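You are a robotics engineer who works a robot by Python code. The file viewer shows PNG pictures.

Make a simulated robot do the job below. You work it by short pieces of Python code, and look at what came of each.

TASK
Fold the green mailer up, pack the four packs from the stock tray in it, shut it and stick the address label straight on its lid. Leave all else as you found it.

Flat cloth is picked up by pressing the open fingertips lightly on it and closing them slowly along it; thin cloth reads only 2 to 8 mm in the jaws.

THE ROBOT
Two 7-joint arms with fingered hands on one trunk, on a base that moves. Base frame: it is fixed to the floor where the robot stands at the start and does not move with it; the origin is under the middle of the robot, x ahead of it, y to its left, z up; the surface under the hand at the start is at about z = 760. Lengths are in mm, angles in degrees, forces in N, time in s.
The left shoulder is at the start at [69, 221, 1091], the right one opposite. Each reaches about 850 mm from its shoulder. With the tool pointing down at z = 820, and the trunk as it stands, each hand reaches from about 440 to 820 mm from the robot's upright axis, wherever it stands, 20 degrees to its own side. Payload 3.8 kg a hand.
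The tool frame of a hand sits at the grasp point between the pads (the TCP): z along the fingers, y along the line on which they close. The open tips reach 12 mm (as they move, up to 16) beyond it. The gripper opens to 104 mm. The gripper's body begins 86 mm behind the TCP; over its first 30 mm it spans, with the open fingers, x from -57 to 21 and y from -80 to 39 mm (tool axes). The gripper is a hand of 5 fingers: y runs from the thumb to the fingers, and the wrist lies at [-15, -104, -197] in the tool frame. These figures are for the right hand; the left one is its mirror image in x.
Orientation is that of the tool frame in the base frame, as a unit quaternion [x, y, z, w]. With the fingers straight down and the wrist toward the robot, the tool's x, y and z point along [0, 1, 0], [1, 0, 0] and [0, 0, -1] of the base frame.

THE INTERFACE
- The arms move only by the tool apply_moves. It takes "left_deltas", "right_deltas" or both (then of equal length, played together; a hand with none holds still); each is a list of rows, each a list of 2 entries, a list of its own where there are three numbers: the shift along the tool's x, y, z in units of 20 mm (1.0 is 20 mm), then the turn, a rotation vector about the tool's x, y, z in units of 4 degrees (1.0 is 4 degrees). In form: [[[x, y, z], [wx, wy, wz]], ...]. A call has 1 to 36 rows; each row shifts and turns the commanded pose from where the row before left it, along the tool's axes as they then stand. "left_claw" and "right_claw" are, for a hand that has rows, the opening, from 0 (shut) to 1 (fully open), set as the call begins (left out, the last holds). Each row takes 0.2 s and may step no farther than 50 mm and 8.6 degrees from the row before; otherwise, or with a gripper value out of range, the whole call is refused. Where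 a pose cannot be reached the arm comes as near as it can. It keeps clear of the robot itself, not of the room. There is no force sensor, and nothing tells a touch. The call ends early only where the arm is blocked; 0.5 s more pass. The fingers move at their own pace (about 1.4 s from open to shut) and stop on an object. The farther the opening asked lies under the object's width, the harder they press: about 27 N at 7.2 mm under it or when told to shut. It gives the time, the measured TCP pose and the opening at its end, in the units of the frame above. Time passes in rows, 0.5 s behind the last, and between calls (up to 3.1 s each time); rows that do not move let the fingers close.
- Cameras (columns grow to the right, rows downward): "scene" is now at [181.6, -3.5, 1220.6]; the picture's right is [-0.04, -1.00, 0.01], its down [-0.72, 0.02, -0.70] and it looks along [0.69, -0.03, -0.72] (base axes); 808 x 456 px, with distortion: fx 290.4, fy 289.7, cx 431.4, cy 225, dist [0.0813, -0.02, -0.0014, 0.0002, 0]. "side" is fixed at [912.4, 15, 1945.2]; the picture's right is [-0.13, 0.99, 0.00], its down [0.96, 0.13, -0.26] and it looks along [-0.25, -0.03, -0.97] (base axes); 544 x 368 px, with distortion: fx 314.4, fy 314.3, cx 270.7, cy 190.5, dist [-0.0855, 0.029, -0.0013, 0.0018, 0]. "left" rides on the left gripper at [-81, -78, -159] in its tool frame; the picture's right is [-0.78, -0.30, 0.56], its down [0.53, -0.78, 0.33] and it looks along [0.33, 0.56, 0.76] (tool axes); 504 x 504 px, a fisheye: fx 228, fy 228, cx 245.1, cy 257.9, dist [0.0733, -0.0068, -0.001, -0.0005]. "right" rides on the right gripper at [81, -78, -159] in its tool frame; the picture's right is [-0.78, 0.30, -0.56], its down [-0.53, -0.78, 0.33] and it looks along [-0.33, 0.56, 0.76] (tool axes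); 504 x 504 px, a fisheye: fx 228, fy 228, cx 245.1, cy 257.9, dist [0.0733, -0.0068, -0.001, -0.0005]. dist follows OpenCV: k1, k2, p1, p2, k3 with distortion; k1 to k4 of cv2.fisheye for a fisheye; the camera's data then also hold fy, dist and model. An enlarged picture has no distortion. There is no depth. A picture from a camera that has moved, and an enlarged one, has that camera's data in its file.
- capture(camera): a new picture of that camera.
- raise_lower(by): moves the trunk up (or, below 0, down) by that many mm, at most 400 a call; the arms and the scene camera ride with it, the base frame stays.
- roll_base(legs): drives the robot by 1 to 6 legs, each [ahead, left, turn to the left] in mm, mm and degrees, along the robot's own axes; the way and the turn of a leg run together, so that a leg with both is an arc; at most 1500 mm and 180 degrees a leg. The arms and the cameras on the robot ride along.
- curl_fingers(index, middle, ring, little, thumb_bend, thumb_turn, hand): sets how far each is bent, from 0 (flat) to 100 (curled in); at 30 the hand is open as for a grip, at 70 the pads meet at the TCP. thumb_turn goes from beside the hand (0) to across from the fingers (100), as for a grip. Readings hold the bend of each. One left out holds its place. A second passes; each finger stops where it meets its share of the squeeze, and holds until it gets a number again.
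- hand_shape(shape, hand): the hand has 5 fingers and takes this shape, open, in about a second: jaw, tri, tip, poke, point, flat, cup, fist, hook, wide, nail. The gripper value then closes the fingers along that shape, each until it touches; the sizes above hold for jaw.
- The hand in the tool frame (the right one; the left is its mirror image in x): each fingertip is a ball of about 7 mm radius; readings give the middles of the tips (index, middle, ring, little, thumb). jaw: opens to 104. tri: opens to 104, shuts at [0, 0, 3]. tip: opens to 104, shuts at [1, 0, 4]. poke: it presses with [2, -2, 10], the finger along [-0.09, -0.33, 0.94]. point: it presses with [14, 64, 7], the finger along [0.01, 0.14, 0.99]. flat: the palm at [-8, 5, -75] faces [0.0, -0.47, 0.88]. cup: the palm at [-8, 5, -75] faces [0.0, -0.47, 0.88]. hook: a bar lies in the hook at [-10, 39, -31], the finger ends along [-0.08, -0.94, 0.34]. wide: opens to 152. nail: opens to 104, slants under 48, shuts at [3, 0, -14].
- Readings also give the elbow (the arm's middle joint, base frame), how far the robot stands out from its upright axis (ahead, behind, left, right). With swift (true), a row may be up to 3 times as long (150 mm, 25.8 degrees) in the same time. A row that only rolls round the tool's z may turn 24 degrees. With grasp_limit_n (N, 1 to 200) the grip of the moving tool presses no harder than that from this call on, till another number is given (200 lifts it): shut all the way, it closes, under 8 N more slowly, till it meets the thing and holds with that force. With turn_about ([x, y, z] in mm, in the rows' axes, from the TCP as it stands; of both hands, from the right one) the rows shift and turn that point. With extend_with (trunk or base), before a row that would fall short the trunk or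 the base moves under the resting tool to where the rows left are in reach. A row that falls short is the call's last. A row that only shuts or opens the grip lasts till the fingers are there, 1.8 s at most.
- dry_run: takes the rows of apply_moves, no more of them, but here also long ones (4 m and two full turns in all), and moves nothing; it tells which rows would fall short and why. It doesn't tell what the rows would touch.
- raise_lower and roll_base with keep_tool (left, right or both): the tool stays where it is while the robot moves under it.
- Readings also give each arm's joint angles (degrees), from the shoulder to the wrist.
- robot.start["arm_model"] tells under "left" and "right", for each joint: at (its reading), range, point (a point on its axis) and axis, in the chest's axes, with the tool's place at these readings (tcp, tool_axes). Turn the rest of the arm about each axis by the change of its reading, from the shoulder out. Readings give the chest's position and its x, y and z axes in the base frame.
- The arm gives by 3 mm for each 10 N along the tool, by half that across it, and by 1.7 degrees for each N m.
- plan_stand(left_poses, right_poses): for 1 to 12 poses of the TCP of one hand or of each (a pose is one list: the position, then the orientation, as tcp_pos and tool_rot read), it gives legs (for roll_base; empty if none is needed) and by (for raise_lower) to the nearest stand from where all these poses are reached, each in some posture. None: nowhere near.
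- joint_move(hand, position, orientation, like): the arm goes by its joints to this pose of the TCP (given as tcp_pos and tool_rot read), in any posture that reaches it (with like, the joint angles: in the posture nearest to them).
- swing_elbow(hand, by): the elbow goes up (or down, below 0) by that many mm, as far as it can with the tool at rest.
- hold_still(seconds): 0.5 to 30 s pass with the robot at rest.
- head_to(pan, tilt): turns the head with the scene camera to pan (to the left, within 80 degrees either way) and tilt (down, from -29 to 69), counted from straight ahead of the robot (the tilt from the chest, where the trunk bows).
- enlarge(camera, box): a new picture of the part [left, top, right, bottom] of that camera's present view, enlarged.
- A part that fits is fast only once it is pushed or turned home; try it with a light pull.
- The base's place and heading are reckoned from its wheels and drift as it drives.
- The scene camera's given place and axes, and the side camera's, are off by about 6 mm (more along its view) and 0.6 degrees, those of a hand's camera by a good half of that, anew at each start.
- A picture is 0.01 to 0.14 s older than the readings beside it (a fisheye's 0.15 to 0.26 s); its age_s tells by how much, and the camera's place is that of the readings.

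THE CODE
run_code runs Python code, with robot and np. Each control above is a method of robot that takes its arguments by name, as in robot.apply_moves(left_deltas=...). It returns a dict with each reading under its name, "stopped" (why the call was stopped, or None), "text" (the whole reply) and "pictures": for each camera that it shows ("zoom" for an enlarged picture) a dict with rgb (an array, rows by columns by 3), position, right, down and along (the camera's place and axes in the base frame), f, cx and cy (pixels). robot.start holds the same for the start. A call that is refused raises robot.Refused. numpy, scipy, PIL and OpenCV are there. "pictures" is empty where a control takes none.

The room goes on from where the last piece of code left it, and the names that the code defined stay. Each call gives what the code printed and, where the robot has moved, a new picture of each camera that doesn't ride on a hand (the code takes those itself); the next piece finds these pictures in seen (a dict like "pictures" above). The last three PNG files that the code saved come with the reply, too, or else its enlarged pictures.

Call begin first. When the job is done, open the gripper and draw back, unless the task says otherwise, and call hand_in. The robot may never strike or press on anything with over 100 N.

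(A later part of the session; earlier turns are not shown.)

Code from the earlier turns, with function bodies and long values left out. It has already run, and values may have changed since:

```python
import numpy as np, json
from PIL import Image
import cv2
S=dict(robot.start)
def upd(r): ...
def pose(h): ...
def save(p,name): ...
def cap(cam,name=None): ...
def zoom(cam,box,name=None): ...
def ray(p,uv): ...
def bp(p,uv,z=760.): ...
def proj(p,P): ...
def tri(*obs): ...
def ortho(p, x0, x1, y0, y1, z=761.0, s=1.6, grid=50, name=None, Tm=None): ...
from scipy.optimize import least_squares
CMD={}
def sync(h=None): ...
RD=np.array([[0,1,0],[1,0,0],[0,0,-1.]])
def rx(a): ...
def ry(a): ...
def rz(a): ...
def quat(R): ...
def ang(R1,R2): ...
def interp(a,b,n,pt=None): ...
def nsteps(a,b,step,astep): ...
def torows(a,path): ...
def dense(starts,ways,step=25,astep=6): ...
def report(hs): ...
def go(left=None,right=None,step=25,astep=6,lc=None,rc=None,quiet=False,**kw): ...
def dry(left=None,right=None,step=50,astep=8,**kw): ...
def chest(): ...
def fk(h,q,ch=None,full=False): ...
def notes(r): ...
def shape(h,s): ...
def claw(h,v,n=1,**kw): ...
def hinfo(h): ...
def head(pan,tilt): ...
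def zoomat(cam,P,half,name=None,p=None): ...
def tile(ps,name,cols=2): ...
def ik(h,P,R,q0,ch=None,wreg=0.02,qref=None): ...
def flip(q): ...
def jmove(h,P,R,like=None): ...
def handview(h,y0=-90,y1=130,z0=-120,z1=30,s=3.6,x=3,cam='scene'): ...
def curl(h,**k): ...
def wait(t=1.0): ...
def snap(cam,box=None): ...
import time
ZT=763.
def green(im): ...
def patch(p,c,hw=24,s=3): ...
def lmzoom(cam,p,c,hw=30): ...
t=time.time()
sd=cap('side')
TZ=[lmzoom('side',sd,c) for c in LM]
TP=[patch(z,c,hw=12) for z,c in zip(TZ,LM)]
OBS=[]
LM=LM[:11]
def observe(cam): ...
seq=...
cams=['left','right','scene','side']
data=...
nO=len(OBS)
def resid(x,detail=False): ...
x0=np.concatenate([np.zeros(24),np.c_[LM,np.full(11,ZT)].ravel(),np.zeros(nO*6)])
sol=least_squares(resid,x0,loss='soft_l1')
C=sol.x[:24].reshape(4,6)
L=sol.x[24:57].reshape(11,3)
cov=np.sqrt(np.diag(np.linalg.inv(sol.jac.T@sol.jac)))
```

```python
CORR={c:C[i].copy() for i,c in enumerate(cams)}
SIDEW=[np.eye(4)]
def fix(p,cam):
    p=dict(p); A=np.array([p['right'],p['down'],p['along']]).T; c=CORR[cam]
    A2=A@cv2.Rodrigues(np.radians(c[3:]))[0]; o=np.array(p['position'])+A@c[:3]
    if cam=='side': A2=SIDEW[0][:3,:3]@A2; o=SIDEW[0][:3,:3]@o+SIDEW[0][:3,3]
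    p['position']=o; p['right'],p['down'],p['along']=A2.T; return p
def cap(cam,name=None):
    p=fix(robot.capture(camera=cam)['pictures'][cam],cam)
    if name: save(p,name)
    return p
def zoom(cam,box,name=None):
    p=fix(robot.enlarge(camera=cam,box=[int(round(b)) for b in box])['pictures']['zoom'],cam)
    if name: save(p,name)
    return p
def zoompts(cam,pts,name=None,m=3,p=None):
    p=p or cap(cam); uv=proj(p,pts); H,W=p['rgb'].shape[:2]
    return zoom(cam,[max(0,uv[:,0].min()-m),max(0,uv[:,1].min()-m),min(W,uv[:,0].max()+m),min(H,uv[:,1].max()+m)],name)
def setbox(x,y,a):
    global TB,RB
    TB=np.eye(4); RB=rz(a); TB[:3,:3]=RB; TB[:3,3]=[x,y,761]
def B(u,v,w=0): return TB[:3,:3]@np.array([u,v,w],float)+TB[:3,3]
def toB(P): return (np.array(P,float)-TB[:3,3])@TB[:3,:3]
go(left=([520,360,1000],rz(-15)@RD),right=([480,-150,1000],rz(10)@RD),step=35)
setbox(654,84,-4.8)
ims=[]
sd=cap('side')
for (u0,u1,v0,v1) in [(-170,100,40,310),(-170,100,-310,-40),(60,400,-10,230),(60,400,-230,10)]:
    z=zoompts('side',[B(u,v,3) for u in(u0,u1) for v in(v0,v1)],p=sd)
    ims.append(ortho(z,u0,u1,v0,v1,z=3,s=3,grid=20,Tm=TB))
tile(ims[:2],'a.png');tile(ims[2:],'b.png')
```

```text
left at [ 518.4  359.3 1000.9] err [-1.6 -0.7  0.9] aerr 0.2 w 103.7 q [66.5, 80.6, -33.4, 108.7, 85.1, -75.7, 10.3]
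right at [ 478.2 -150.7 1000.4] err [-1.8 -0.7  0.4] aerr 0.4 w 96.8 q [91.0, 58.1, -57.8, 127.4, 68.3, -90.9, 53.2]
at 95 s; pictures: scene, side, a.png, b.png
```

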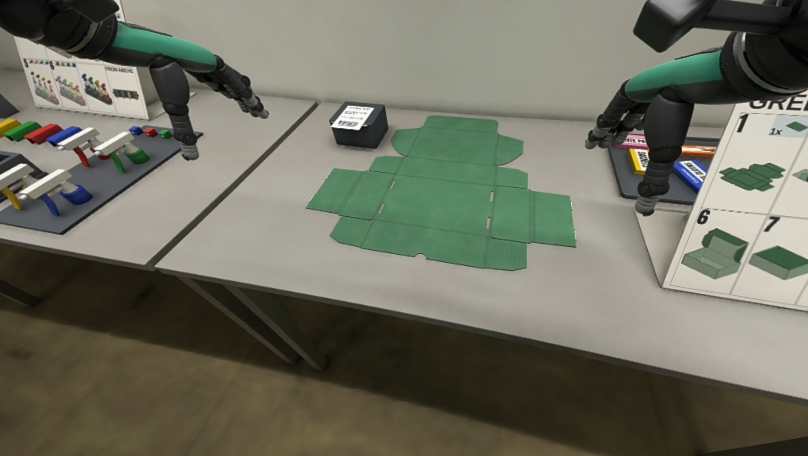

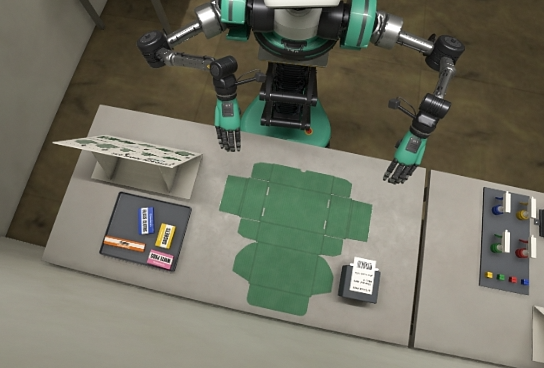

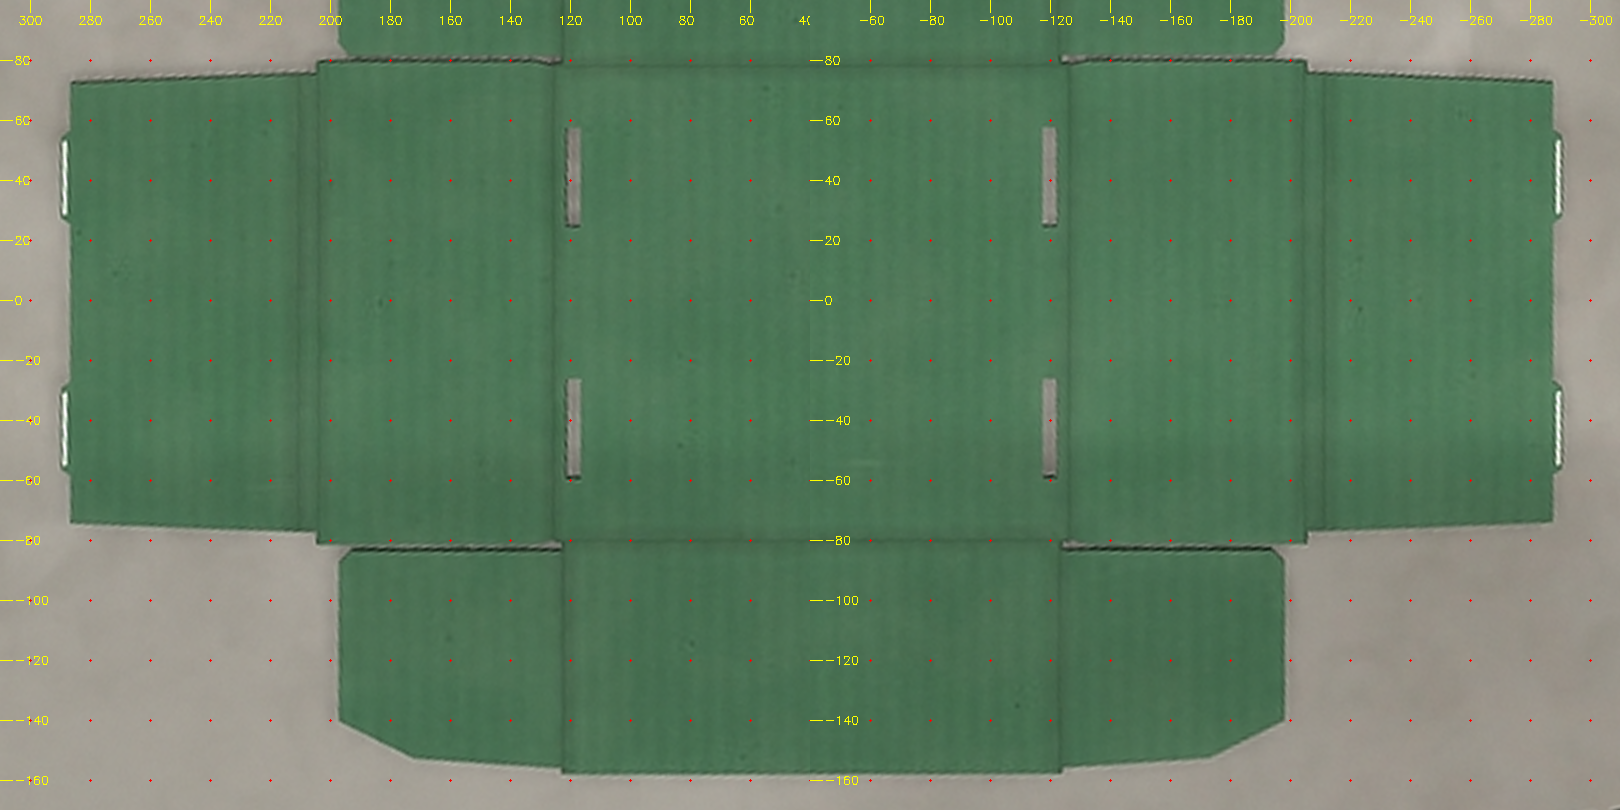

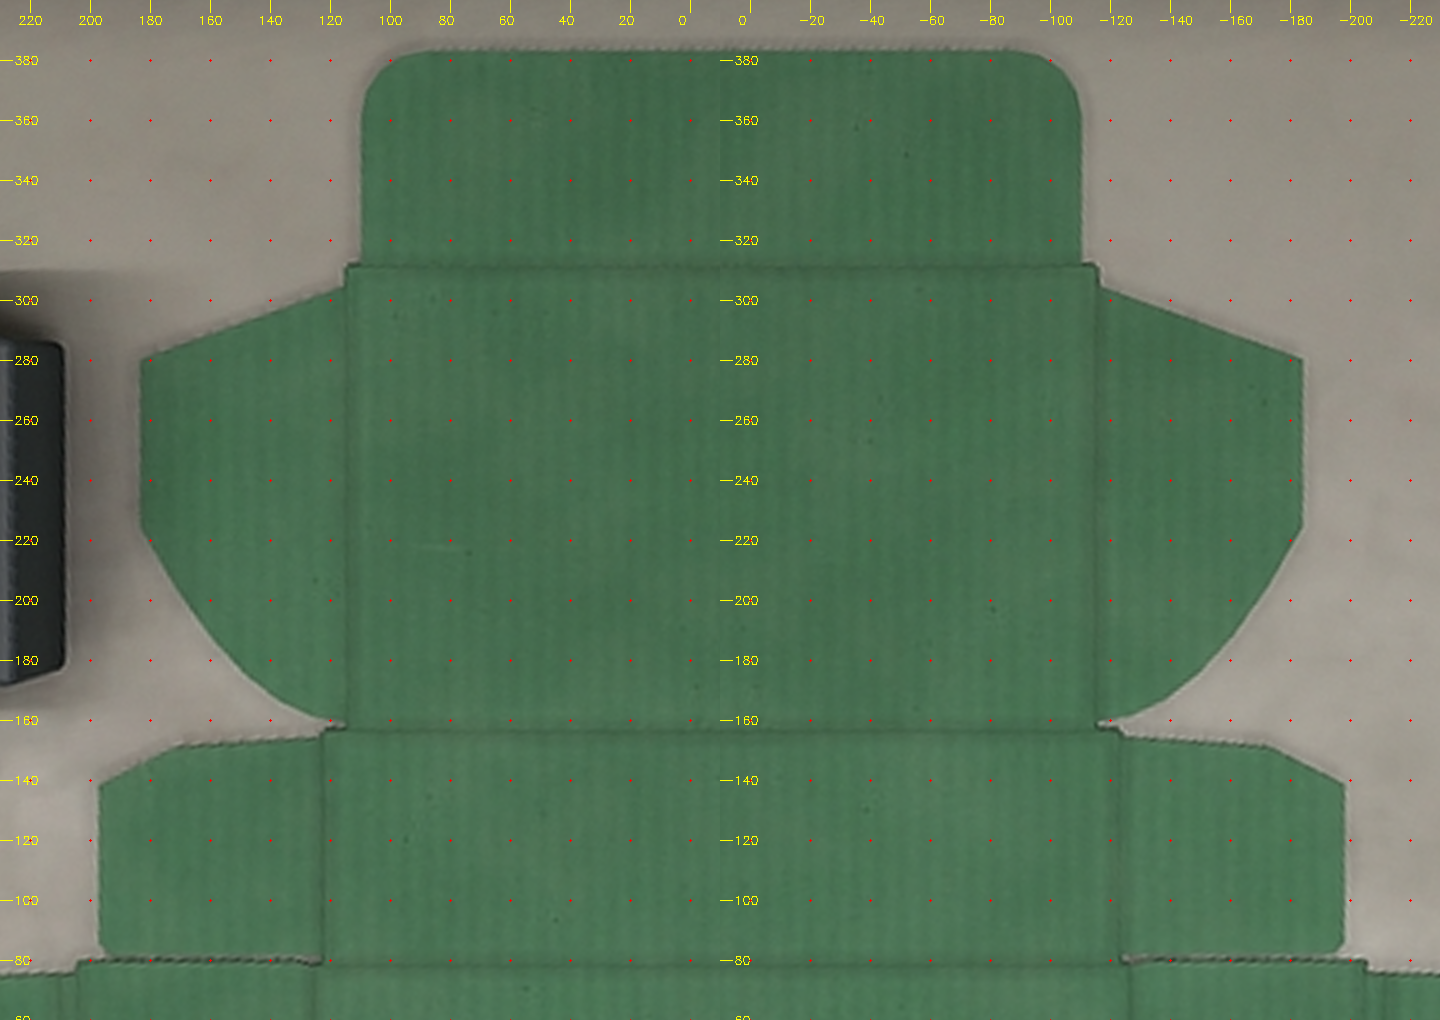

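```python
setbox(653,83.6,-4.8)
ANG=dict(F=0,K=0,FL=0,FR=0,KL=0,KR=0,OL=0,OR=0,SL=0,SR=0,IL=0,IR=0,LID=0,T=0,DL=0,DR=0)
def hingeT(p,axis,a):
    T=np.eye(4); R=cv2.Rodrigues(np.array(axis,float)*np.radians(a))[0]; p=np.array(p,float); T[:3,:3]=R; T[:3,3]=p-R@p; return T
def mir(poly,su=1,sv=1): return [(su*u,sv*v) for u,v in poly]
EAR=[(82,123),(154.5,123),(152,173),(139,197.5),(86,197.5),(82,194)]
DUST=[(160,115),(164,128),(174,145),(195,165),(225,184),(281,184),(305,115)]
POLY={'B':[(-79.3,-126),(-79.3,126),(79.3,126),(79.3,-126)],
 'F':[(-79.3,-123),(-156.5,-123),(-156.5,-10),(-149,-6),(-147,0),(-149,6),(-156.5,10),(-156.5,123),(-79.3,123)],'K':[(79.3,-123),(157.5,-123),(157.5,123),(79.3,123)],
 'LID':[(157.5,-115),(312,-115),(312,115),(157.5,115)],'T':[(312,-110),(365,-110),(379,-104),(384.5,-90),(384.5,90),(379,104),(365,110),(312,110)]}
HG={'F':('B',(-79.3,0),(0,1,0)),'K':('B',(79.3,0),(0,-1,0)),'LID':('K',(157.5,0),(0,-1,0)),'T':('LID',(312,0),(0,-1,0))}
for s,n in((1,'L'),(-1,'R')):
    POLY['F'+n]=mir(EAR,-1,s);POLY['K'+n]=mir(EAR,1,s);POLY['D'+n]=mir(DUST,1,s)
    POLY['O'+n]=mir([(-80.5,126),(-80.5,204.5),(80.5,204.5),(80.5,126)],1,s)
    POLY['S'+n]=mir([(-76,204.5),(-76,210.7),(76,210.7),(76,204.5)],1,s)
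    POLY['I'+n]=mir([(-76,210.7),(-73,287),(-57,287),(-55,290),(-29,290),(-27,287),(27,287),(29,290),(55,290),(57,287),(73,287),(76,210.7)],1,s)
    ax=(s,0,0)
    HG['F'+n]=('F',(0,s*123),ax);HG['K'+n]=('K',(0,s*123),ax);HG['D'+n]=('LID',(0,s*115),ax)
    HG['O'+n]=('B',(0,s*126),ax);HG['S'+n]=('O'+n,(0,s*204.5),ax);HG['I'+n]=('S'+n,(0,s*210.7),ax)
def panelT(n,A=None,Tb=None):
    A=A or ANG
    if n=='B': return TB if Tb is None else Tb
    par,p,ax=HG[n]; return panelT(par,A,Tb)@hingeT([p[0],p[1],1.5],ax,A[n])
def PP(n,u,v,w=1.5,A=None): return (panelT(n,A)@np.array([u,v,w,1.]))[:3]
def outline(n,A=None,w=1.5,Tb=None):
    T=panelT(n,A,Tb); return np.array([[u,v,w] for u,v in POLY[n]])@T[:3,:3].T+T[:3,3]
def overlay(p,A=None,names=None,name=None,extra=None):
    im=np.ascontiguousarray(p['rgb']).copy()
    for n in names or POLY:
        o=outline(n,A); pts=np.concatenate([np.linspace(o[i],o[(i+1)%len(o)],8) for i in range(len(o))])
        if ((pts-p['position'])@p['along']).min()<10: continue
        cv2.polylines(im,[np.round(proj(p,pts)*8).astype(np.int32)],True,(255,60,60),1,cv2.LINE_AA,3)
    for P in extra if extra is not None else []:
        u,v=proj(p,P)[0]; cv2.circle(im,(int(u),int(v)),3,(0,255,255),-1)
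    if name: Image.fromarray(im).save(name)
    return im
# hand capsules (right hand, tool frame)
MCP=np.array([[8,31,-82],[-10,31,-79],[-27,27,-80],[-43,19,-82.]])
def fingerline(m,t,Ls,k,sgn):
    d=np.array(t,float)-m; D=np.linalg.norm(d); best=None
    for b in np.radians(np.arange(0,125,2.5)):
        a=np.array([0,b,b+k*b]); pts=np.cumsum(np.c_[np.cos(a),np.sin(a)]*np.array(Ls)[:,None],0)
        e=abs(np.linalg.norm(pts[-1])-D)
        if best is None or e<best[0]: best=(e,pts)
    pts=best[1]; ph=np.arctan2(pts[-1,1],pts[-1,0]); e1=d/D; e2=np.cross([sgn,0,0],e1); e2/=np.linalg.norm(e2)
    c,s=np.cos(ph),np.sin(ph); q=pts@np.array([[c,-s],[s,c]])
    return [m]+[m+x*e1+y*e2 for x,y in q[:2]]+[np.array(t,float)]
def handcaps(h,tips=None):
    tips=np.array(S[h+'_fingertips'] if tips is None else tips,float).copy()
    if h=='left': tips[:,0]*=-1
    caps=[]
    for i,nm in enumerate(['idx','mid','ring','lit']):
        l=fingerline(MCP[i],tips[i],np.array([46,25.5,17])*(0.85 if i==3 else 1),0.7,1)
        caps+=[(nm+str(j),l[j],l[j+1],r) for j,r in enumerate([8.5,8,7.2])]
        caps.append(('palm',MCP[i]+[0,-8,-2],np.array([-15+(MCP[i][0]+17)*.6,-42,-115]),14))
    l=fingerline(np.array([8,-29,-100.]),tips[4],[48,33,24],1.2,-1)
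    caps+=[('th'+str(j),l[j],l[j+1],r) for j,r in enumerate([14,9.5,8])]
    caps+=[('wrist',np.array([-15,-62,-140.]),np.array([-15,-104,-197.]),40),('cam',np.array([84,-84,-166.]),np.array([90,-94,-180.]),28),('brk',np.array([-15,-70,-150.]),np.array([84,-90,-175.]),14)]
    M=np.array([-1,1,1]) if h=='left' else np.ones(3)
    return [(n,a*M,b*M,r) for n,a,b,r in caps]
def spheres(h,ps=None,tips=None,elbow=None,caps=None):
    p,R=ps or pose(h); N=[];P=[];Rr=[]
    for n,a,b,r in caps or handcaps(h,tips):
        k=max(2,int(np.linalg.norm(b-a)/(r*.6))+1)
        for x in np.linspace(a,b,k): N.append(n);P.append(p+R@x);Rr.append(r)
    if elbow is not None:
        w=p+R@np.array([15 if h=='left' else -15,-104,-197.])
        for t in np.linspace(0,1,12): N.append('fore');P.append(w+(np.array(elbow)-w)*t);Rr.append(38 if t<.85 else 55)
    return N,np.array(P),np.array(Rr)
def hh(a,b):
    D=np.linalg.norm(a[1][:,None]-b[1][None],axis=2)-a[2][:,None]-b[2][None]; i,j=np.unravel_index(D.argmin(),D.shape); return round(float(D[i,j]),1),a[0][i],b[0][j]
def polydist(pts2,poly):
    c=np.array(poly,np.float32).reshape(-1,1,2); return np.array([max(0,-cv2.pointPolygonTest(c,(float(x),float(y)),True)) for x,y in pts2])
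def hbox(a,A=None,lim=6,names=None):
    out=[]
    for n in names or POLY:
        T=panelT(n,A); q=(a[1]-T[:3,3])@T[:3,:3]; d=np.hypot(polydist(q[:,:2],POLY[n]),q[:,2]-1.5)-1.5-a[2]
        seen_=set()
        for i in np.argsort(d):
            if d[i]>lim: break
            if a[0][i] not in seen_: seen_.add(a[0][i]); out.append((n,a[0][i],round(float(d[i]),1)))
    z=a[1][:,2]-a[2]-761
    if z.min()<lim: out.append(('table',a[0][z.argmin()],round(float(z.min()),1)))
    return out
def drawhand(im,p,a):
    uv=proj(p,a[1]); dd=(a[1]-p['position'])@p['along']
    for (u,v),d,r in zip(uv,dd,a[2]):
        if d>20: cv2.circle(im,(int(u),int(v)),int(r*p['f']/d),(0,200,255),1)
    return im
sc=cap('scene'); im=overlay(sc)
for h in('left','right'): drawhand(im,sc,spheres(h,elbow=S[h+'_elbow']))
Image.fromarray(im).save('a.png')
sd=cap('side'); z=zoom('side',[130,20,460,330]); im=overlay(z)
for h in('left','right'): drawhand(im,z,spheres(h,elbow=S[h+'_elbow']))
Image.fromarray(im).save('b.png')
print('card',tri((sc,(740,88)),(sd,(202,153))),tri((sc,(663,287)),(sd,(203,153))),tri((sc,(740,88)),(sd,(165,168))))
zoom('side',[130,130,220,210],'c.png')
```

```text
card (array([ 571.02, -254.77, 1047.65]), [20.1, 20.1]) (array([ 480.26, -310.61,  771.01]), [0.8, 0.8]) (array([ 642.31, -340.71, 1023.2 ]), [9.2, 9.2])
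at 97 s; pictures: a.png, b.png, c.png
```

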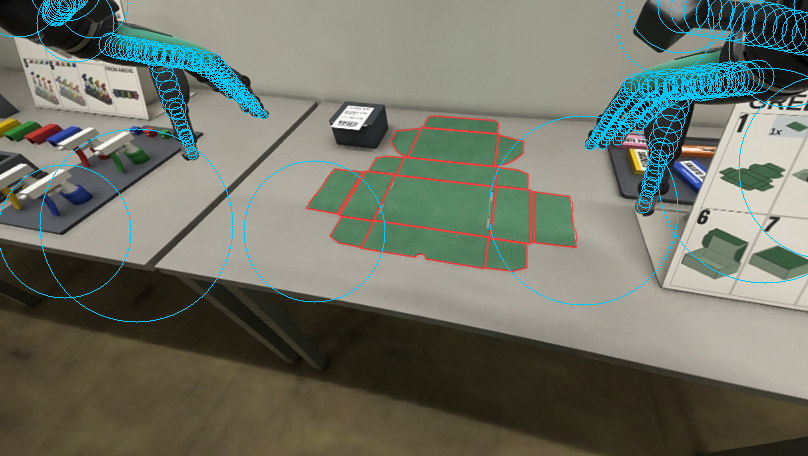

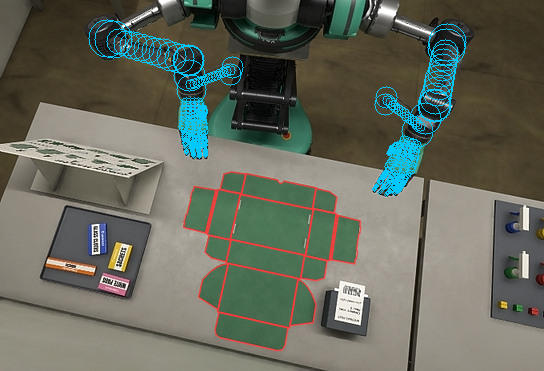

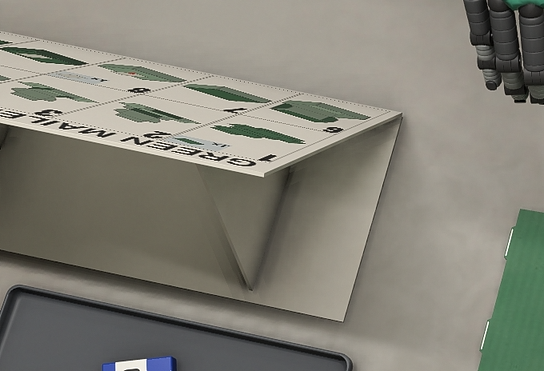

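```python
z=zoom('side',[130,130,220,210])
CARD_TL,e=tri((z,(265,176)),(sc,(740,88))); print(CARD_TL,e)
CARD_BL=bp(z,(402,115),765); print(CARD_BL, bp(z,(343,321),762), bp(sd,(52,143),CARD_TL[2]))
CARD_TR=bp(sd,(52,143),CARD_TL[2])
def carddist(a):
    e1=CARD_TR-CARD_TL; L1=np.linalg.norm(e1); e1=e1/L1; e2=CARD_BL-CARD_TL; e2=e2-e1*(e1@e2); L2=np.linalg.norm(e2); e2/=L2
    q=a[1]-CARD_TL; c=np.clip(q@e1,0,L1)[:,None]*e1+np.clip(q@e2,0,L2)[:,None]*e2
    d=np.linalg.norm(q-c,axis=1)-a[2]; return round(float(d.min()),1),a[0][d.argmin()]
def cur(h): return spheres(h,elbow=S[h+'_elbow'])
def status(): print('hands',hh(cur('left'),cur('right')),'card',carddist(cur('right')),'L',hbox(cur('left')),'R',hbox(cur('right')))
def HR(yaw=0,pitch=0,roll=0):
    # yaw: + fingers to the left; pitch: + fingers point more ahead (wrist lower); roll about the hand's horizontal ahead axis
    return RB@rz(yaw)@rx(roll)@ry(-pitch)@RD
def at(P,R,t): return (np.array(P,float)-R@np.array(t,float),R)
def tipw(h,i): p,R=pose(h); return p+R@np.array(S[h+'_fingertips'][i])
RL=HR(-70,-1)
go(left=[(B(10,70,140),RL),(B(10,70,30),RL)])
for w in(16,13,11,9,8):
    go(left=(B(10,70,w),RL),quiet=True); print(w,toB(pose('left')[0]),[toB(tipw('left',i))[2].round(1) for i in range(5)],S['left_fingertips'])
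status()
```

```text
[ 633.9  -324.53 1024.47] [0.2, 0.2]
[ 484.38 -312.89  765.  ] [ 673.6  -329.18  762.  ] [ 600.05 -746.71 1024.47]
left at [668.7 152.5 793.3] err [-0.12 -0.02  2.3 ] aerr 0.2 w 103.7 q [76.8, 21.1, -47.9, 44.0, 83.3, -76.7, -64.7]
16 [11.4 69.8 17.4] [np.float64(13.5), np.float64(12.4), np.float64(16.6), np.float64(36.0), np.float64(16.7)] [[-5.7, 57.4, 3.1], [11.2, 59.5, 4.2], [27.9, 59.9, -0.1], [42.9, 57.0, -19.4], [0.7, -58.8, 1.5]]
13 [10.72 69.54 14.1 ] [np.float64(10.2), np.float64(9.1), np.float64(13.4), np.float64(32.7), np.float64(13.4)] [[-5.7, 57.4, 3.1], [11.2, 59.5, 4.2], [27.9, 59.9, -0.1], [42.9, 57.0, -19.4], [0.7, -58.8, 1.5]]
11 [10.54 69.32 13.9 ] [np.float64(10.0), np.float64(8.9), np.float64(13.2), np.float64(32.6), np.float64(13.2)] [[-5.7, 57.4, 3.1], [11.2, 59.5, 4.2], [27.9, 59.9, -0.1], [42.9, 57.0, -19.4], [0.7, -58.8, 1.5]]
9 [11.72 69.62 14.2 ] [np.float64(10.8), np.float64(9.8), np.float64(14.2), np.float64(33.6), np.float64(13.0)] [[-5.7, 57.4, 3.1], [11.2, 59.5, 4.2], [27.9, 59.9, -0.1], [42.9, 57.0, -19.4], [0.7, -58.8, 1.5]]
8 [11.92 69.54 13.9 ] [np.float64(10.6), np.float64(9.5), np.float64(13.9), np.float64(33.3), np.float64(12.6)] [[-5.7, 57.4, 3.1], [11.2, 59.5, 4.2], [27.9, 59.9, -0.1], [42.9, 57.0, -19.4], [0.7, -58.8, 1.5]]
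hands (305.3, 'palm', 'idx2') card (152.7, 'lit2') L [('B', 'mid2', -0.7), ('B', 'idx2', 0.4), ('B', 'th2', 1.6), ('B', 'ring2', 3.7), ('OL', 'th2', 1.7), ('table', 'mid2', 2.3)] R []
at 106 s; pictures: scene, side, 325_zoom.png
```

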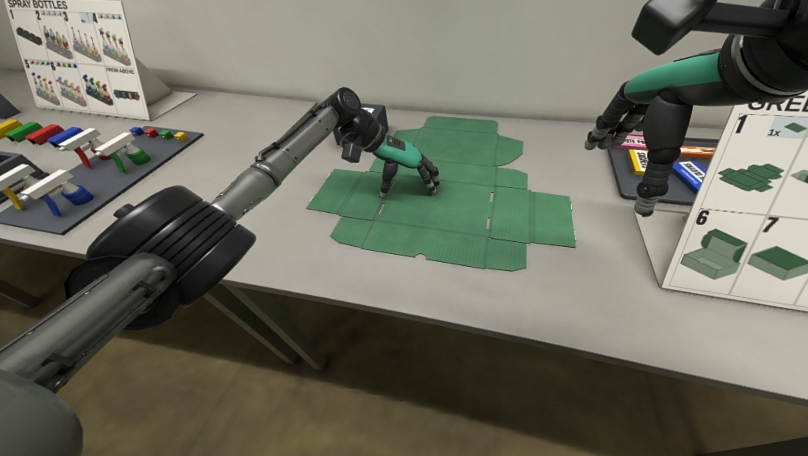

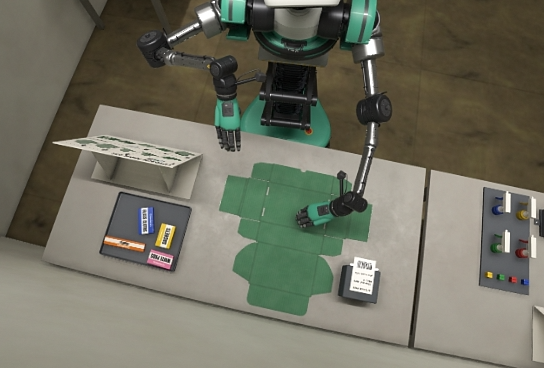

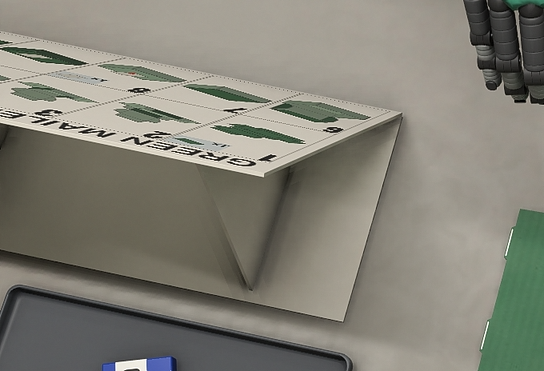

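```python
go(left=(B(10,70,10.5),RL),quiet=True); print(toB(pose('left')[0]))
shape('right','nail'); claw('right',0.25); wait(1); hinfo('right')
curl('right',index=100); wait(1); hinfo('right')
RR=HR(10,0)
th=S['right_fingertips'][4]
tg=at(B(-175,-60,25),RR,th); print(tg[0], hh(spheres('right',tg),cur('left')),hbox(spheres('right',tg),lim=25))
dry(right=[at(B(-175,-60,100),RR,th),tg])
```

```text
[11.91 69.74 14.5 ]
right nail w 25.8 bend [71.0, 93.0, 95.0, 96.0, 50.0, 100.0] tips [[2.8, 20.3, -14.0], [-9.1, -3.9, -46.9], [-25.0, -6.9, -54.2], [-35.6, -7.8, -61.1], [1.7, -21.2, -14.8]]
right fingers w 27.8 bend [98.0, 93.0, 95.0, 96.0, 50.0, 100.0] tips [[5.2, -8.3, -55.9], [-9.1, -3.9, -46.9], [-25.0, -6.9, -54.2], [-35.6, -7.8, -61.1], [1.7, -21.2, -14.8]]
[494.86  38.68 771.2 ] (100.7, 'cam', 'fore') [('F', 'th2', 20.4), ('table', 'th2', 17.0)]
every row is in reach
right fingertips at the last pose, as now bent (base frame): [[487.0, 43.0, 828.0], [492.0, 29.0, 819.0], [490.0, 13.0, 827.0], [490.0, 2.0, 833.0], [474.0, 39.0, 787.0]]
at 116 s; pictures: scene, side
```

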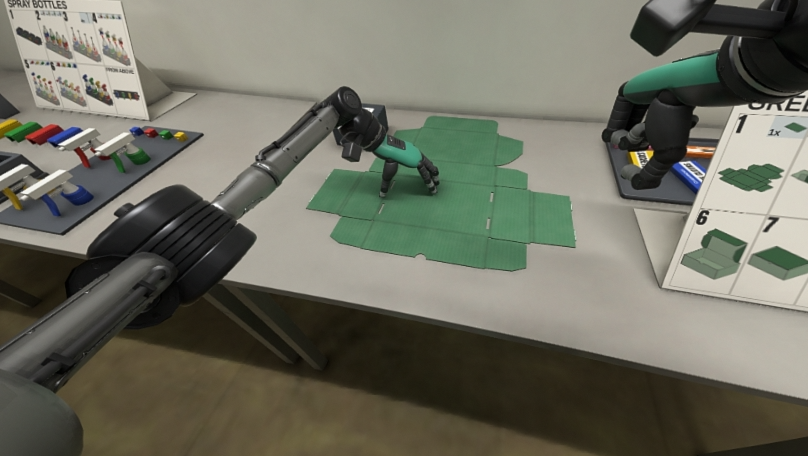

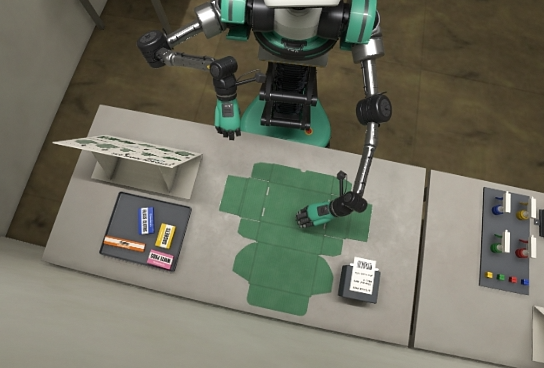

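```python
RR=HR(0,0)
go(right=[at(B(-172,-60,100),RR,th),at(B(-172,-60,20),RR,th)])
for w in(12,10,9,8,7,6):
    go(right=at(B(-172,-60,w),RR,th),quiet=True); print(w,toB(tipw('right',4)),S['right_fingertips'][4])
status()
zoomat('right',tipw('right',4),45,'a.png')
zoomat('left',tipw('right',4),42,'b.png')
```

```text
right at [496.7  36.3 766.7] err [-0.87  1.56  0.5 ] aerr 0.4 w 30.8 q [77.5, 20.2, -87.6, 104.3, 29.3, -88.7, 88.9]
12 [-172.26  -59.58   11.74] [1.7, -21.2, -14.8]
10 [-173.01  -60.24    9.54] [1.7, -21.2, -14.8]
9 [-171.52  -60.02    8.44] [1.7, -21.2, -14.8]
8 [-171.54  -59.82    8.44] [1.7, -21.2, -14.8]
7 [-171.69  -60.43    8.04] [1.7, -21.2, -14.8]
6 [-171.51  -59.01    5.44] [1.7, -21.2, -14.8]
hands (96.6, 'fore', 'cam') card (184.1, 'fore') L [('B', 'idx2', 0.2), ('B', 'mid2', 0.7), ('B', 'th2', 1.6), ('B', 'ring2', 3.4), ('OL', 'th2', 1.7), ('table', 'idx2', 3.2)] R [('table', 'th2', -2.6)]
at 122 s; pictures: scene, side, a.png, b.png
```

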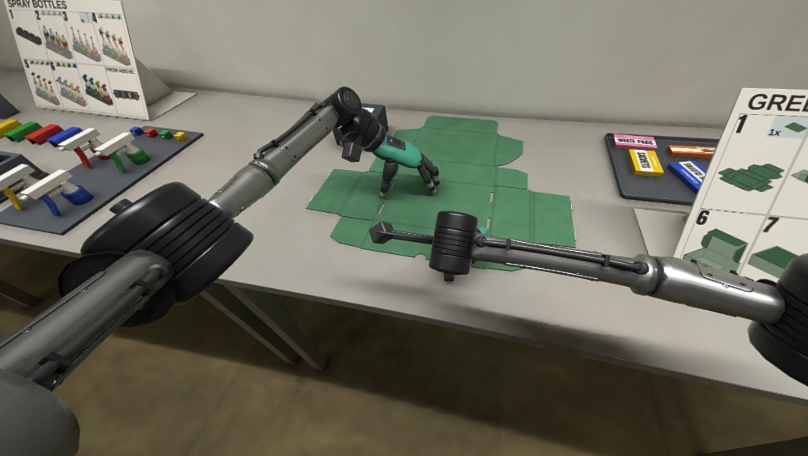

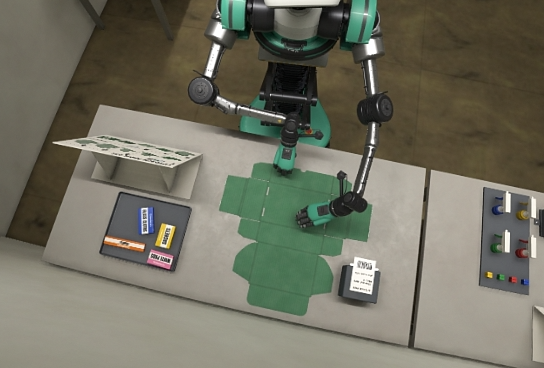

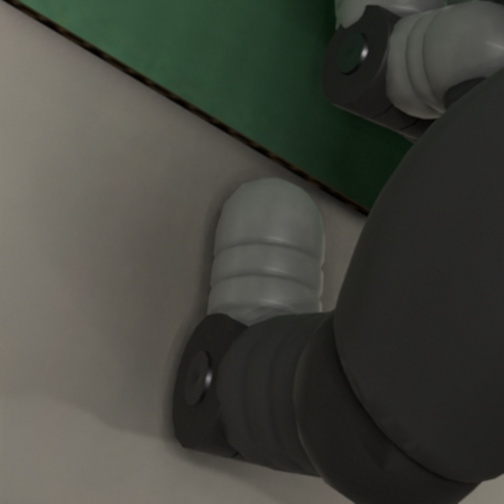

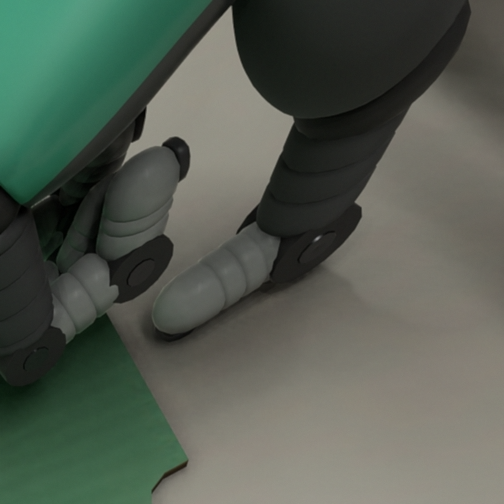

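```python
ims=[]
def zfix(cam,P,half=42): return zoomat(cam,P,half)
for w in(9,5,3,1):
    go(right=at(B(-172,-60,w),RR,th),quiet=True); print(w,toB(tipw('right',4)),S['right_fingertips'][4],toB(pose('right')[0]))
    ims.append(zfix('left',B(-172,-60,8)))
tile(ims,'a.png')
```

```text
9 [-172.2   -61.58    8.24] [1.7, -21.2, -14.8] [-150.94  -63.15   -6.5 ]
5 [-169.85  -58.11    6.84] [2.1, -20.7, -16.1] [-149.09  -60.09   -9.2 ]
3 [-169.84  -58.03    6.67] [2.1, -20.7, -16.1] [-149.1   -59.99   -9.4 ]
1 [-169.6   -59.4     6.68] [2.4, -19.6, -15.2] [-149.97  -61.67   -8.5 ]
at 124 s; pictures: scene, side, a.png
```

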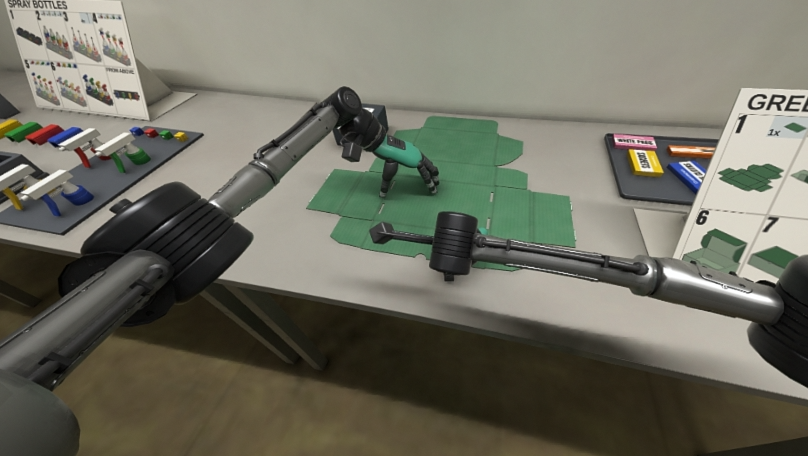

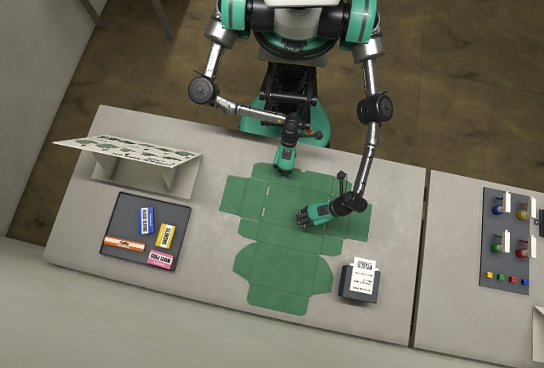

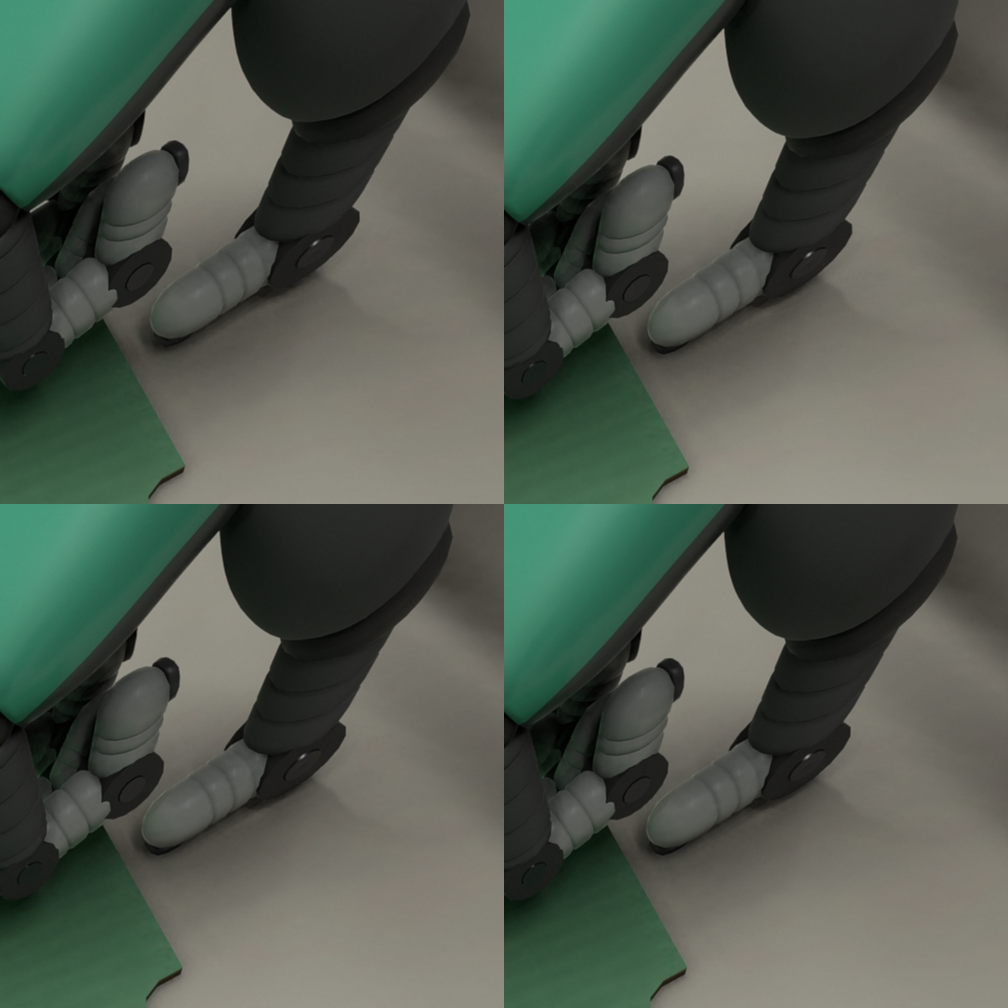

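```python
ims=[]
go(right=at(B(-170,-60,6.5),RR,th),quiet=True)
for u,w in((-162,6.5),(-158,6.5),(-155,6.5),(-155,10),(-154,14),(-150,20)):
    go(right=at(B(u,-60,w),RR,th),quiet=True,step=2); print(u,w,toB(tipw('right',4)),S['right_fingertips'][4])
    ims.append(zfix('left',B(-160,-60,8)))
tile(ims,'a.png',3)
```

```text
-162 6.5 [-163.57  -60.3     8.84] [1.8, -21.9, -15.7]
-158 6.5 [-158.12  -60.82    8.4 ] [1.8, -21.9, -15.7]
-155 6.5 [-155.84  -60.25    7.84] [1.8, -21.9, -15.7]
-155 10 [-156.01  -58.97    9.4 ] [2.5, -22.9, -14.2]
-154 14 [-153.43  -60.06   15.14] [1.9, -20.7, -14.7]
-150 20 [-150.18  -59.31   18.94] [1.9, -20.7, -14.7]
at 130 s; pictures: scene, side, a.png
```

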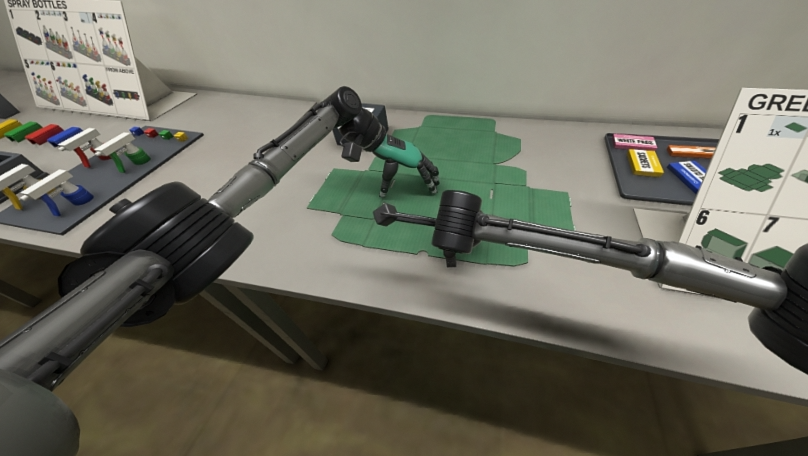

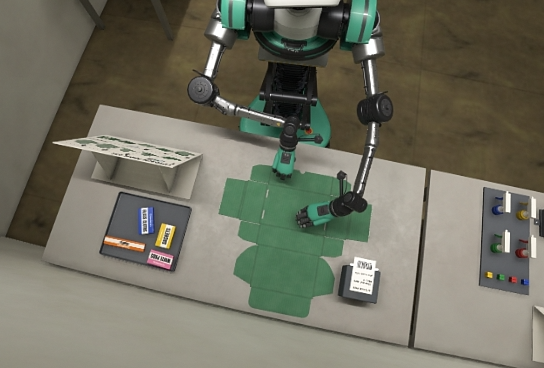

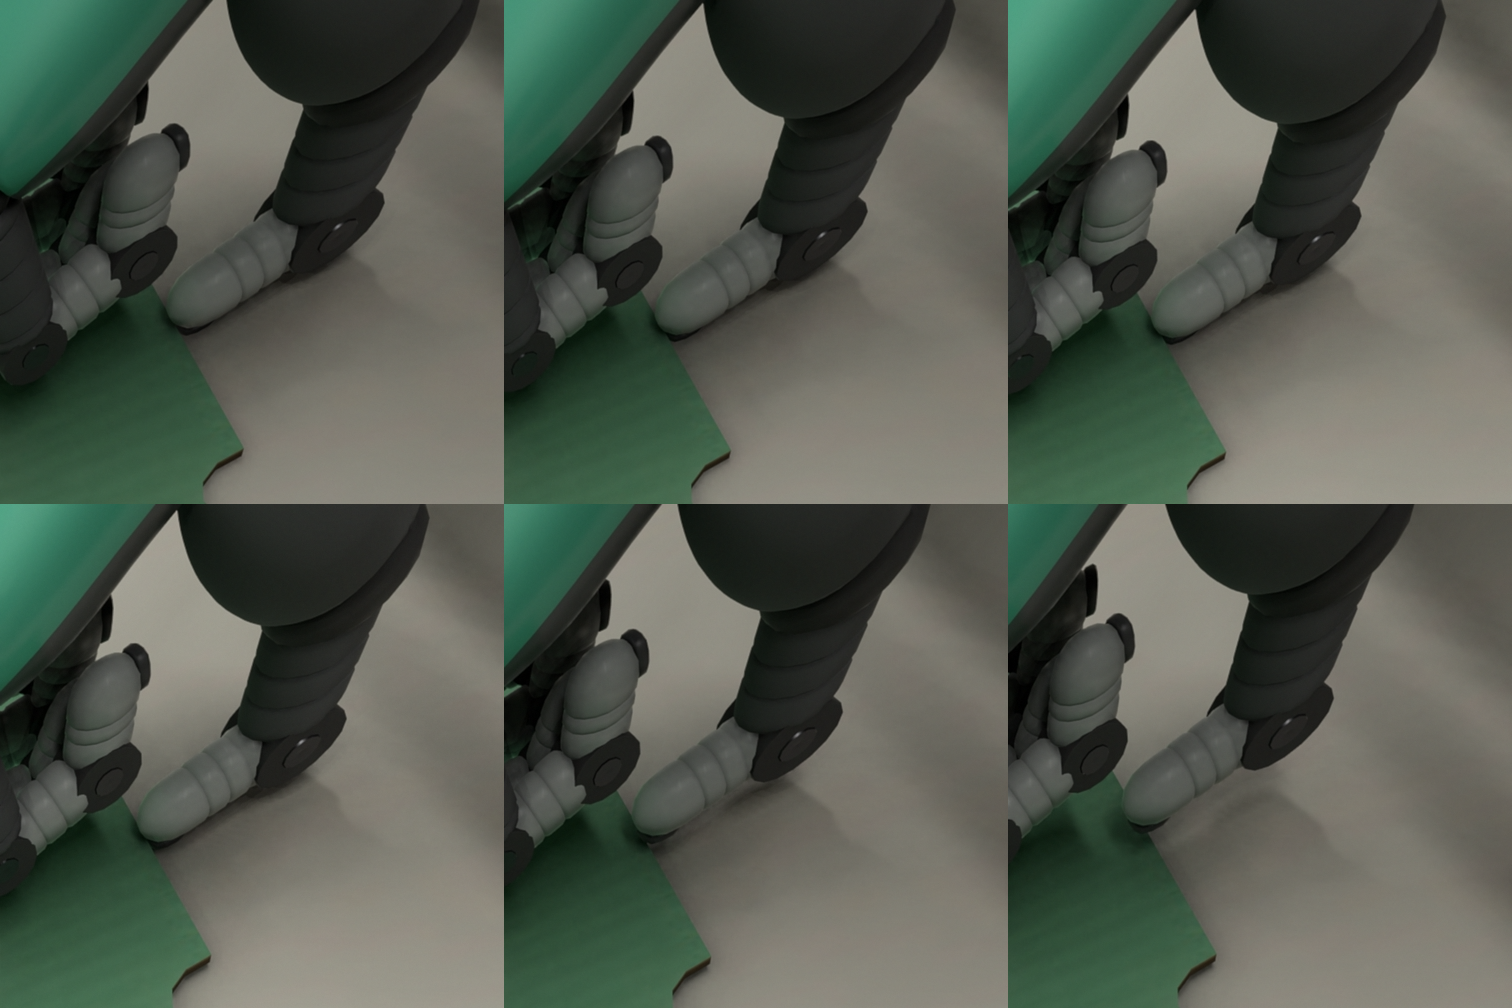

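```python
from scipy.optimize import minimize
def classify(p):
    f=cv2.GaussianBlur(p['rgb'].astype(np.float32),(0,0),0.7); R_,G,Bc=f[...,0],f[...,1],f[...,2]
    gr=(G-R_)/(G+8); br=(Bc-R_)/(G+8)
    g=np.clip((gr-0.02)/0.30,0,1)
    ok=~((br>0.27)&(G>40))&(G>22)&~((gr<0.12)&(G<62))
    ok=cv2.erode(ok.astype(np.uint8),np.ones((2,2),np.uint8))
    for h in('left','right'):
        a=cur(h); P=list(a[1]); Rr=list(a[2]); sh=fk(h,S[h+'_joint angles'],full=True)[2][1]
        for t in np.linspace(0,1,8): P.append(sh+(np.array(S[h+'_elbow'])-sh)*t); Rr.append(58)
        P=np.array(P); v=P-p['position']; D=np.linalg.norm(v,axis=1); dd=v@p['along']
        for x,d,r,Dn,vv in zip(P,dd,Rr,D,v):
            if d<0.25*Dn or Dn<r+15: continue
            e1=np.cross(vv,[.3,.2,.9]);e1/=np.linalg.norm(e1);e2=np.cross(vv/Dn,e1); tt=np.linspace(0,6.28,12)[:,None]
            c=x+(r+3)*(np.cos(tt)*e1+np.sin(tt)*e2)
            if ((c-p['position'])@p['along']).min()<5: continue
            cv2.fillConvexPoly(ok,np.clip(np.round(proj(p,c)),-5000,5000).astype(np.int32),0)
    return g,ok.astype(np.float32)
def silhouette(p,A,Tb):
    H,W=p['rgb'].shape[:2]; im=np.zeros((H*2,W*2),np.uint8)
    for n in POLY:
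        o=outline(n,A,2.5,Tb)
        if ((o-p['position'])@p['along']).min()<10: continue
        cv2.fillPoly(im,[np.clip(np.round((proj(p,o)*2+.5)*16),-1e6,1e6).astype(np.int32)],255,cv2.LINE_8,4)
    return cv2.resize(im,(W,H),interpolation=cv2.INTER_AREA).astype(np.float32)/255
def boxpts(m=25):
    P=np.concatenate([outline(n) for n in POLY]); return np.concatenate([P+d for d in([m,0,0],[-m,0,0],[0,m,0],[0,-m,0],[0,0,m])])
def views(cs=('scene','side'),m=25): return [zoompts(c,boxpts(m),m=0) for c in cs]
def boxxy(): return TB[0,3],TB[1,3],float(np.degrees(np.arctan2(TB[1,0],TB[0,0])))
def fit(vs,free=(),posefree=True,steps=(8,4,2,1,.5,.25),show='a.png',cols=2):
    cl=[classify(p) for p in vs]; x=dict(zip(['x','y','a'],boxxy())); x.update({k:float(ANG[k]) for k in free})
    def cost(x):
        Tb=np.eye(4);Tb[:3,:3]=rz(x['a']);Tb[:3,3]=[x['x'],x['y'],761]; A=dict(ANG);A.update({k:x[k] for k in free})
        return sum(float((np.abs(silhouette(p,A,Tb)-g)*ok).sum()) for p,(g,ok) in zip(vs,cl))
    c=cost(x); keys=(['x','y','a'] if posefree else [])+list(free)
    for st in steps:
        for it in range(12):
            imp=False
            for k in keys:
                for sg in(1,-1):
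                    y=dict(x); y[k]+=sg*st*(0.25 if k=='a' else 1); cc=cost(y)
                    if cc<c-1: x,c,imp=y,cc,True; break
            if not imp: break
    setbox(x['x'],x['y'],x['a']); ANG.update({k:x[k] for k in free}); print('fit',{k:round(v,1) for k,v in x.items()},round(c))
    if show: tile([overlay(p) for p in vs],show,cols)
t=time.time(); vs=views(); fit(vs); print(time.time()-t)
```

```text
fit {'x': np.float64(659.5), 'y': np.float64(83.4), 'a': -3.5} 4679
3.474665641784668
at 130 s; pictures: a.png
```

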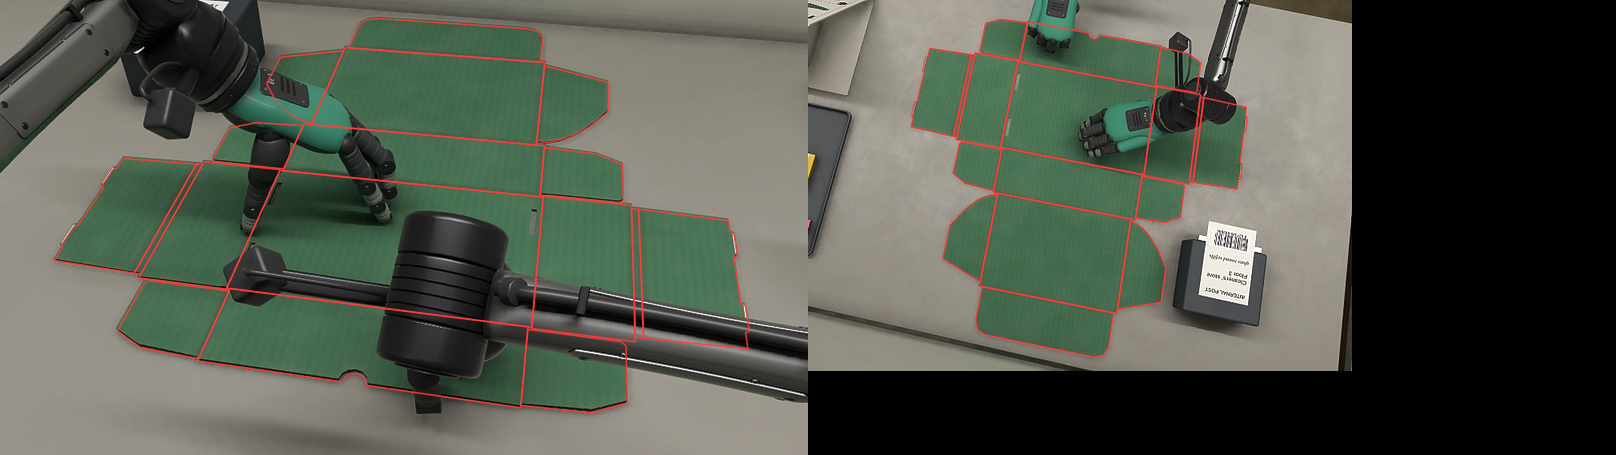

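```python
report(['left','right']); hinfo('left'); print([toB(tipw('left',i)) for i in range(5)])
zoomat('scene',tipw('left',0)+[0,40,10],40,'a.png')
```

```text
left at [670.  151.8 775.5] err [ 1.18 -0.72  4.  ] aerr 0.9 w 103.6 q [76.7, 20.5, -50.5, 41.4, 85.9, -74.1, -67.1]
right at [518.9  33.5 765.3] err [-0.59  0.61 -0.9 ] aerr 0.2 w 30.8 q [78.3, 19.7, -86.9, 100.2, 30.3, -85.9, 86.4]
left jaw w 103.6 bend [30.0, 30.0, 30.0, 30.0, 30.0, 97.0] tips [[-5.7, 57.4, 3.1], [11.1, 58.3, 4.1], [27.9, 59.9, -0.1], [42.9, 57.0, -19.4], [0.7, -58.8, 1.5]]
[array([19.39, 12.81, 11.29]), array([35.58, 17.39, 10.32]), array([51.99, 21.29, 14.56]), array([65.22, 28.83, 33.9 ]), array([-12.08, 124.85,  13.1 ])]
at 130 s; pictures: a.png
```

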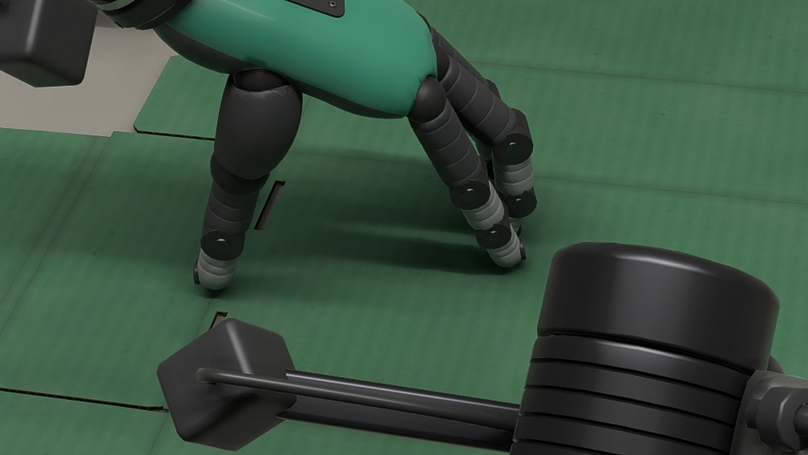

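```python
go(right=at(B(-175,-60,20),RR,th),quiet=True)
RL=HR(-70,0.8); RR=HR(0,0)
go(left=[(CMD['left'][0]+[0,0,12],CMD['left'][1]),(B(5,62,22),RL)],quiet=True); go(left=(B(5,62,9.5),RL),step=5)
print([toB(tipw('left',i)) for i in range(5)])
go(right=at(B(-168,-60,6.8),RR,th),quiet=True,step=6)
ims=[]
go(right=[at(B(u,-60,w),RR,th) for u,w in((-163,6.8),(-160,6.8),(-158.5,7.5),(-157.5,10),(-156.5,13),(-155,17),(-153,21))],step=10)
ims.append(zfix('left',B(-160,-60,8)));ims.append(zfix('right',B(-160,-60,8)))
tile(ims,'a.png'); fit(views(),['F'],show=None)
```

```text
left at [669.8 144.9 772.3] err [ 1.47 -0.02  1.8 ] aerr 0.3 w 103.7 q [75.4, 20.7, -49.5, 42.8, 85.9, -73.0, -65.9]
[array([20.63,  6.11,  9.24]), array([36.74, 10.95,  8.21]), array([53.07, 15.23, 12.4 ]), array([66.12, 23.4 , 31.6 ]), array([-12.86, 117.57,   8.75])]
right at [524.8  29.6 767.6] err [ 0.67 -0.33  0.4 ] aerr 0.4 w 30.8 q [78.9, 20.4, -86.9, 100.0, 31.0, -84.9, 85.3]
fit {'x': np.float64(664.0), 'y': np.float64(83.1), 'a': -2.6, 'F': 1.2} 4594
at 136 s; pictures: scene, side, a.png
```

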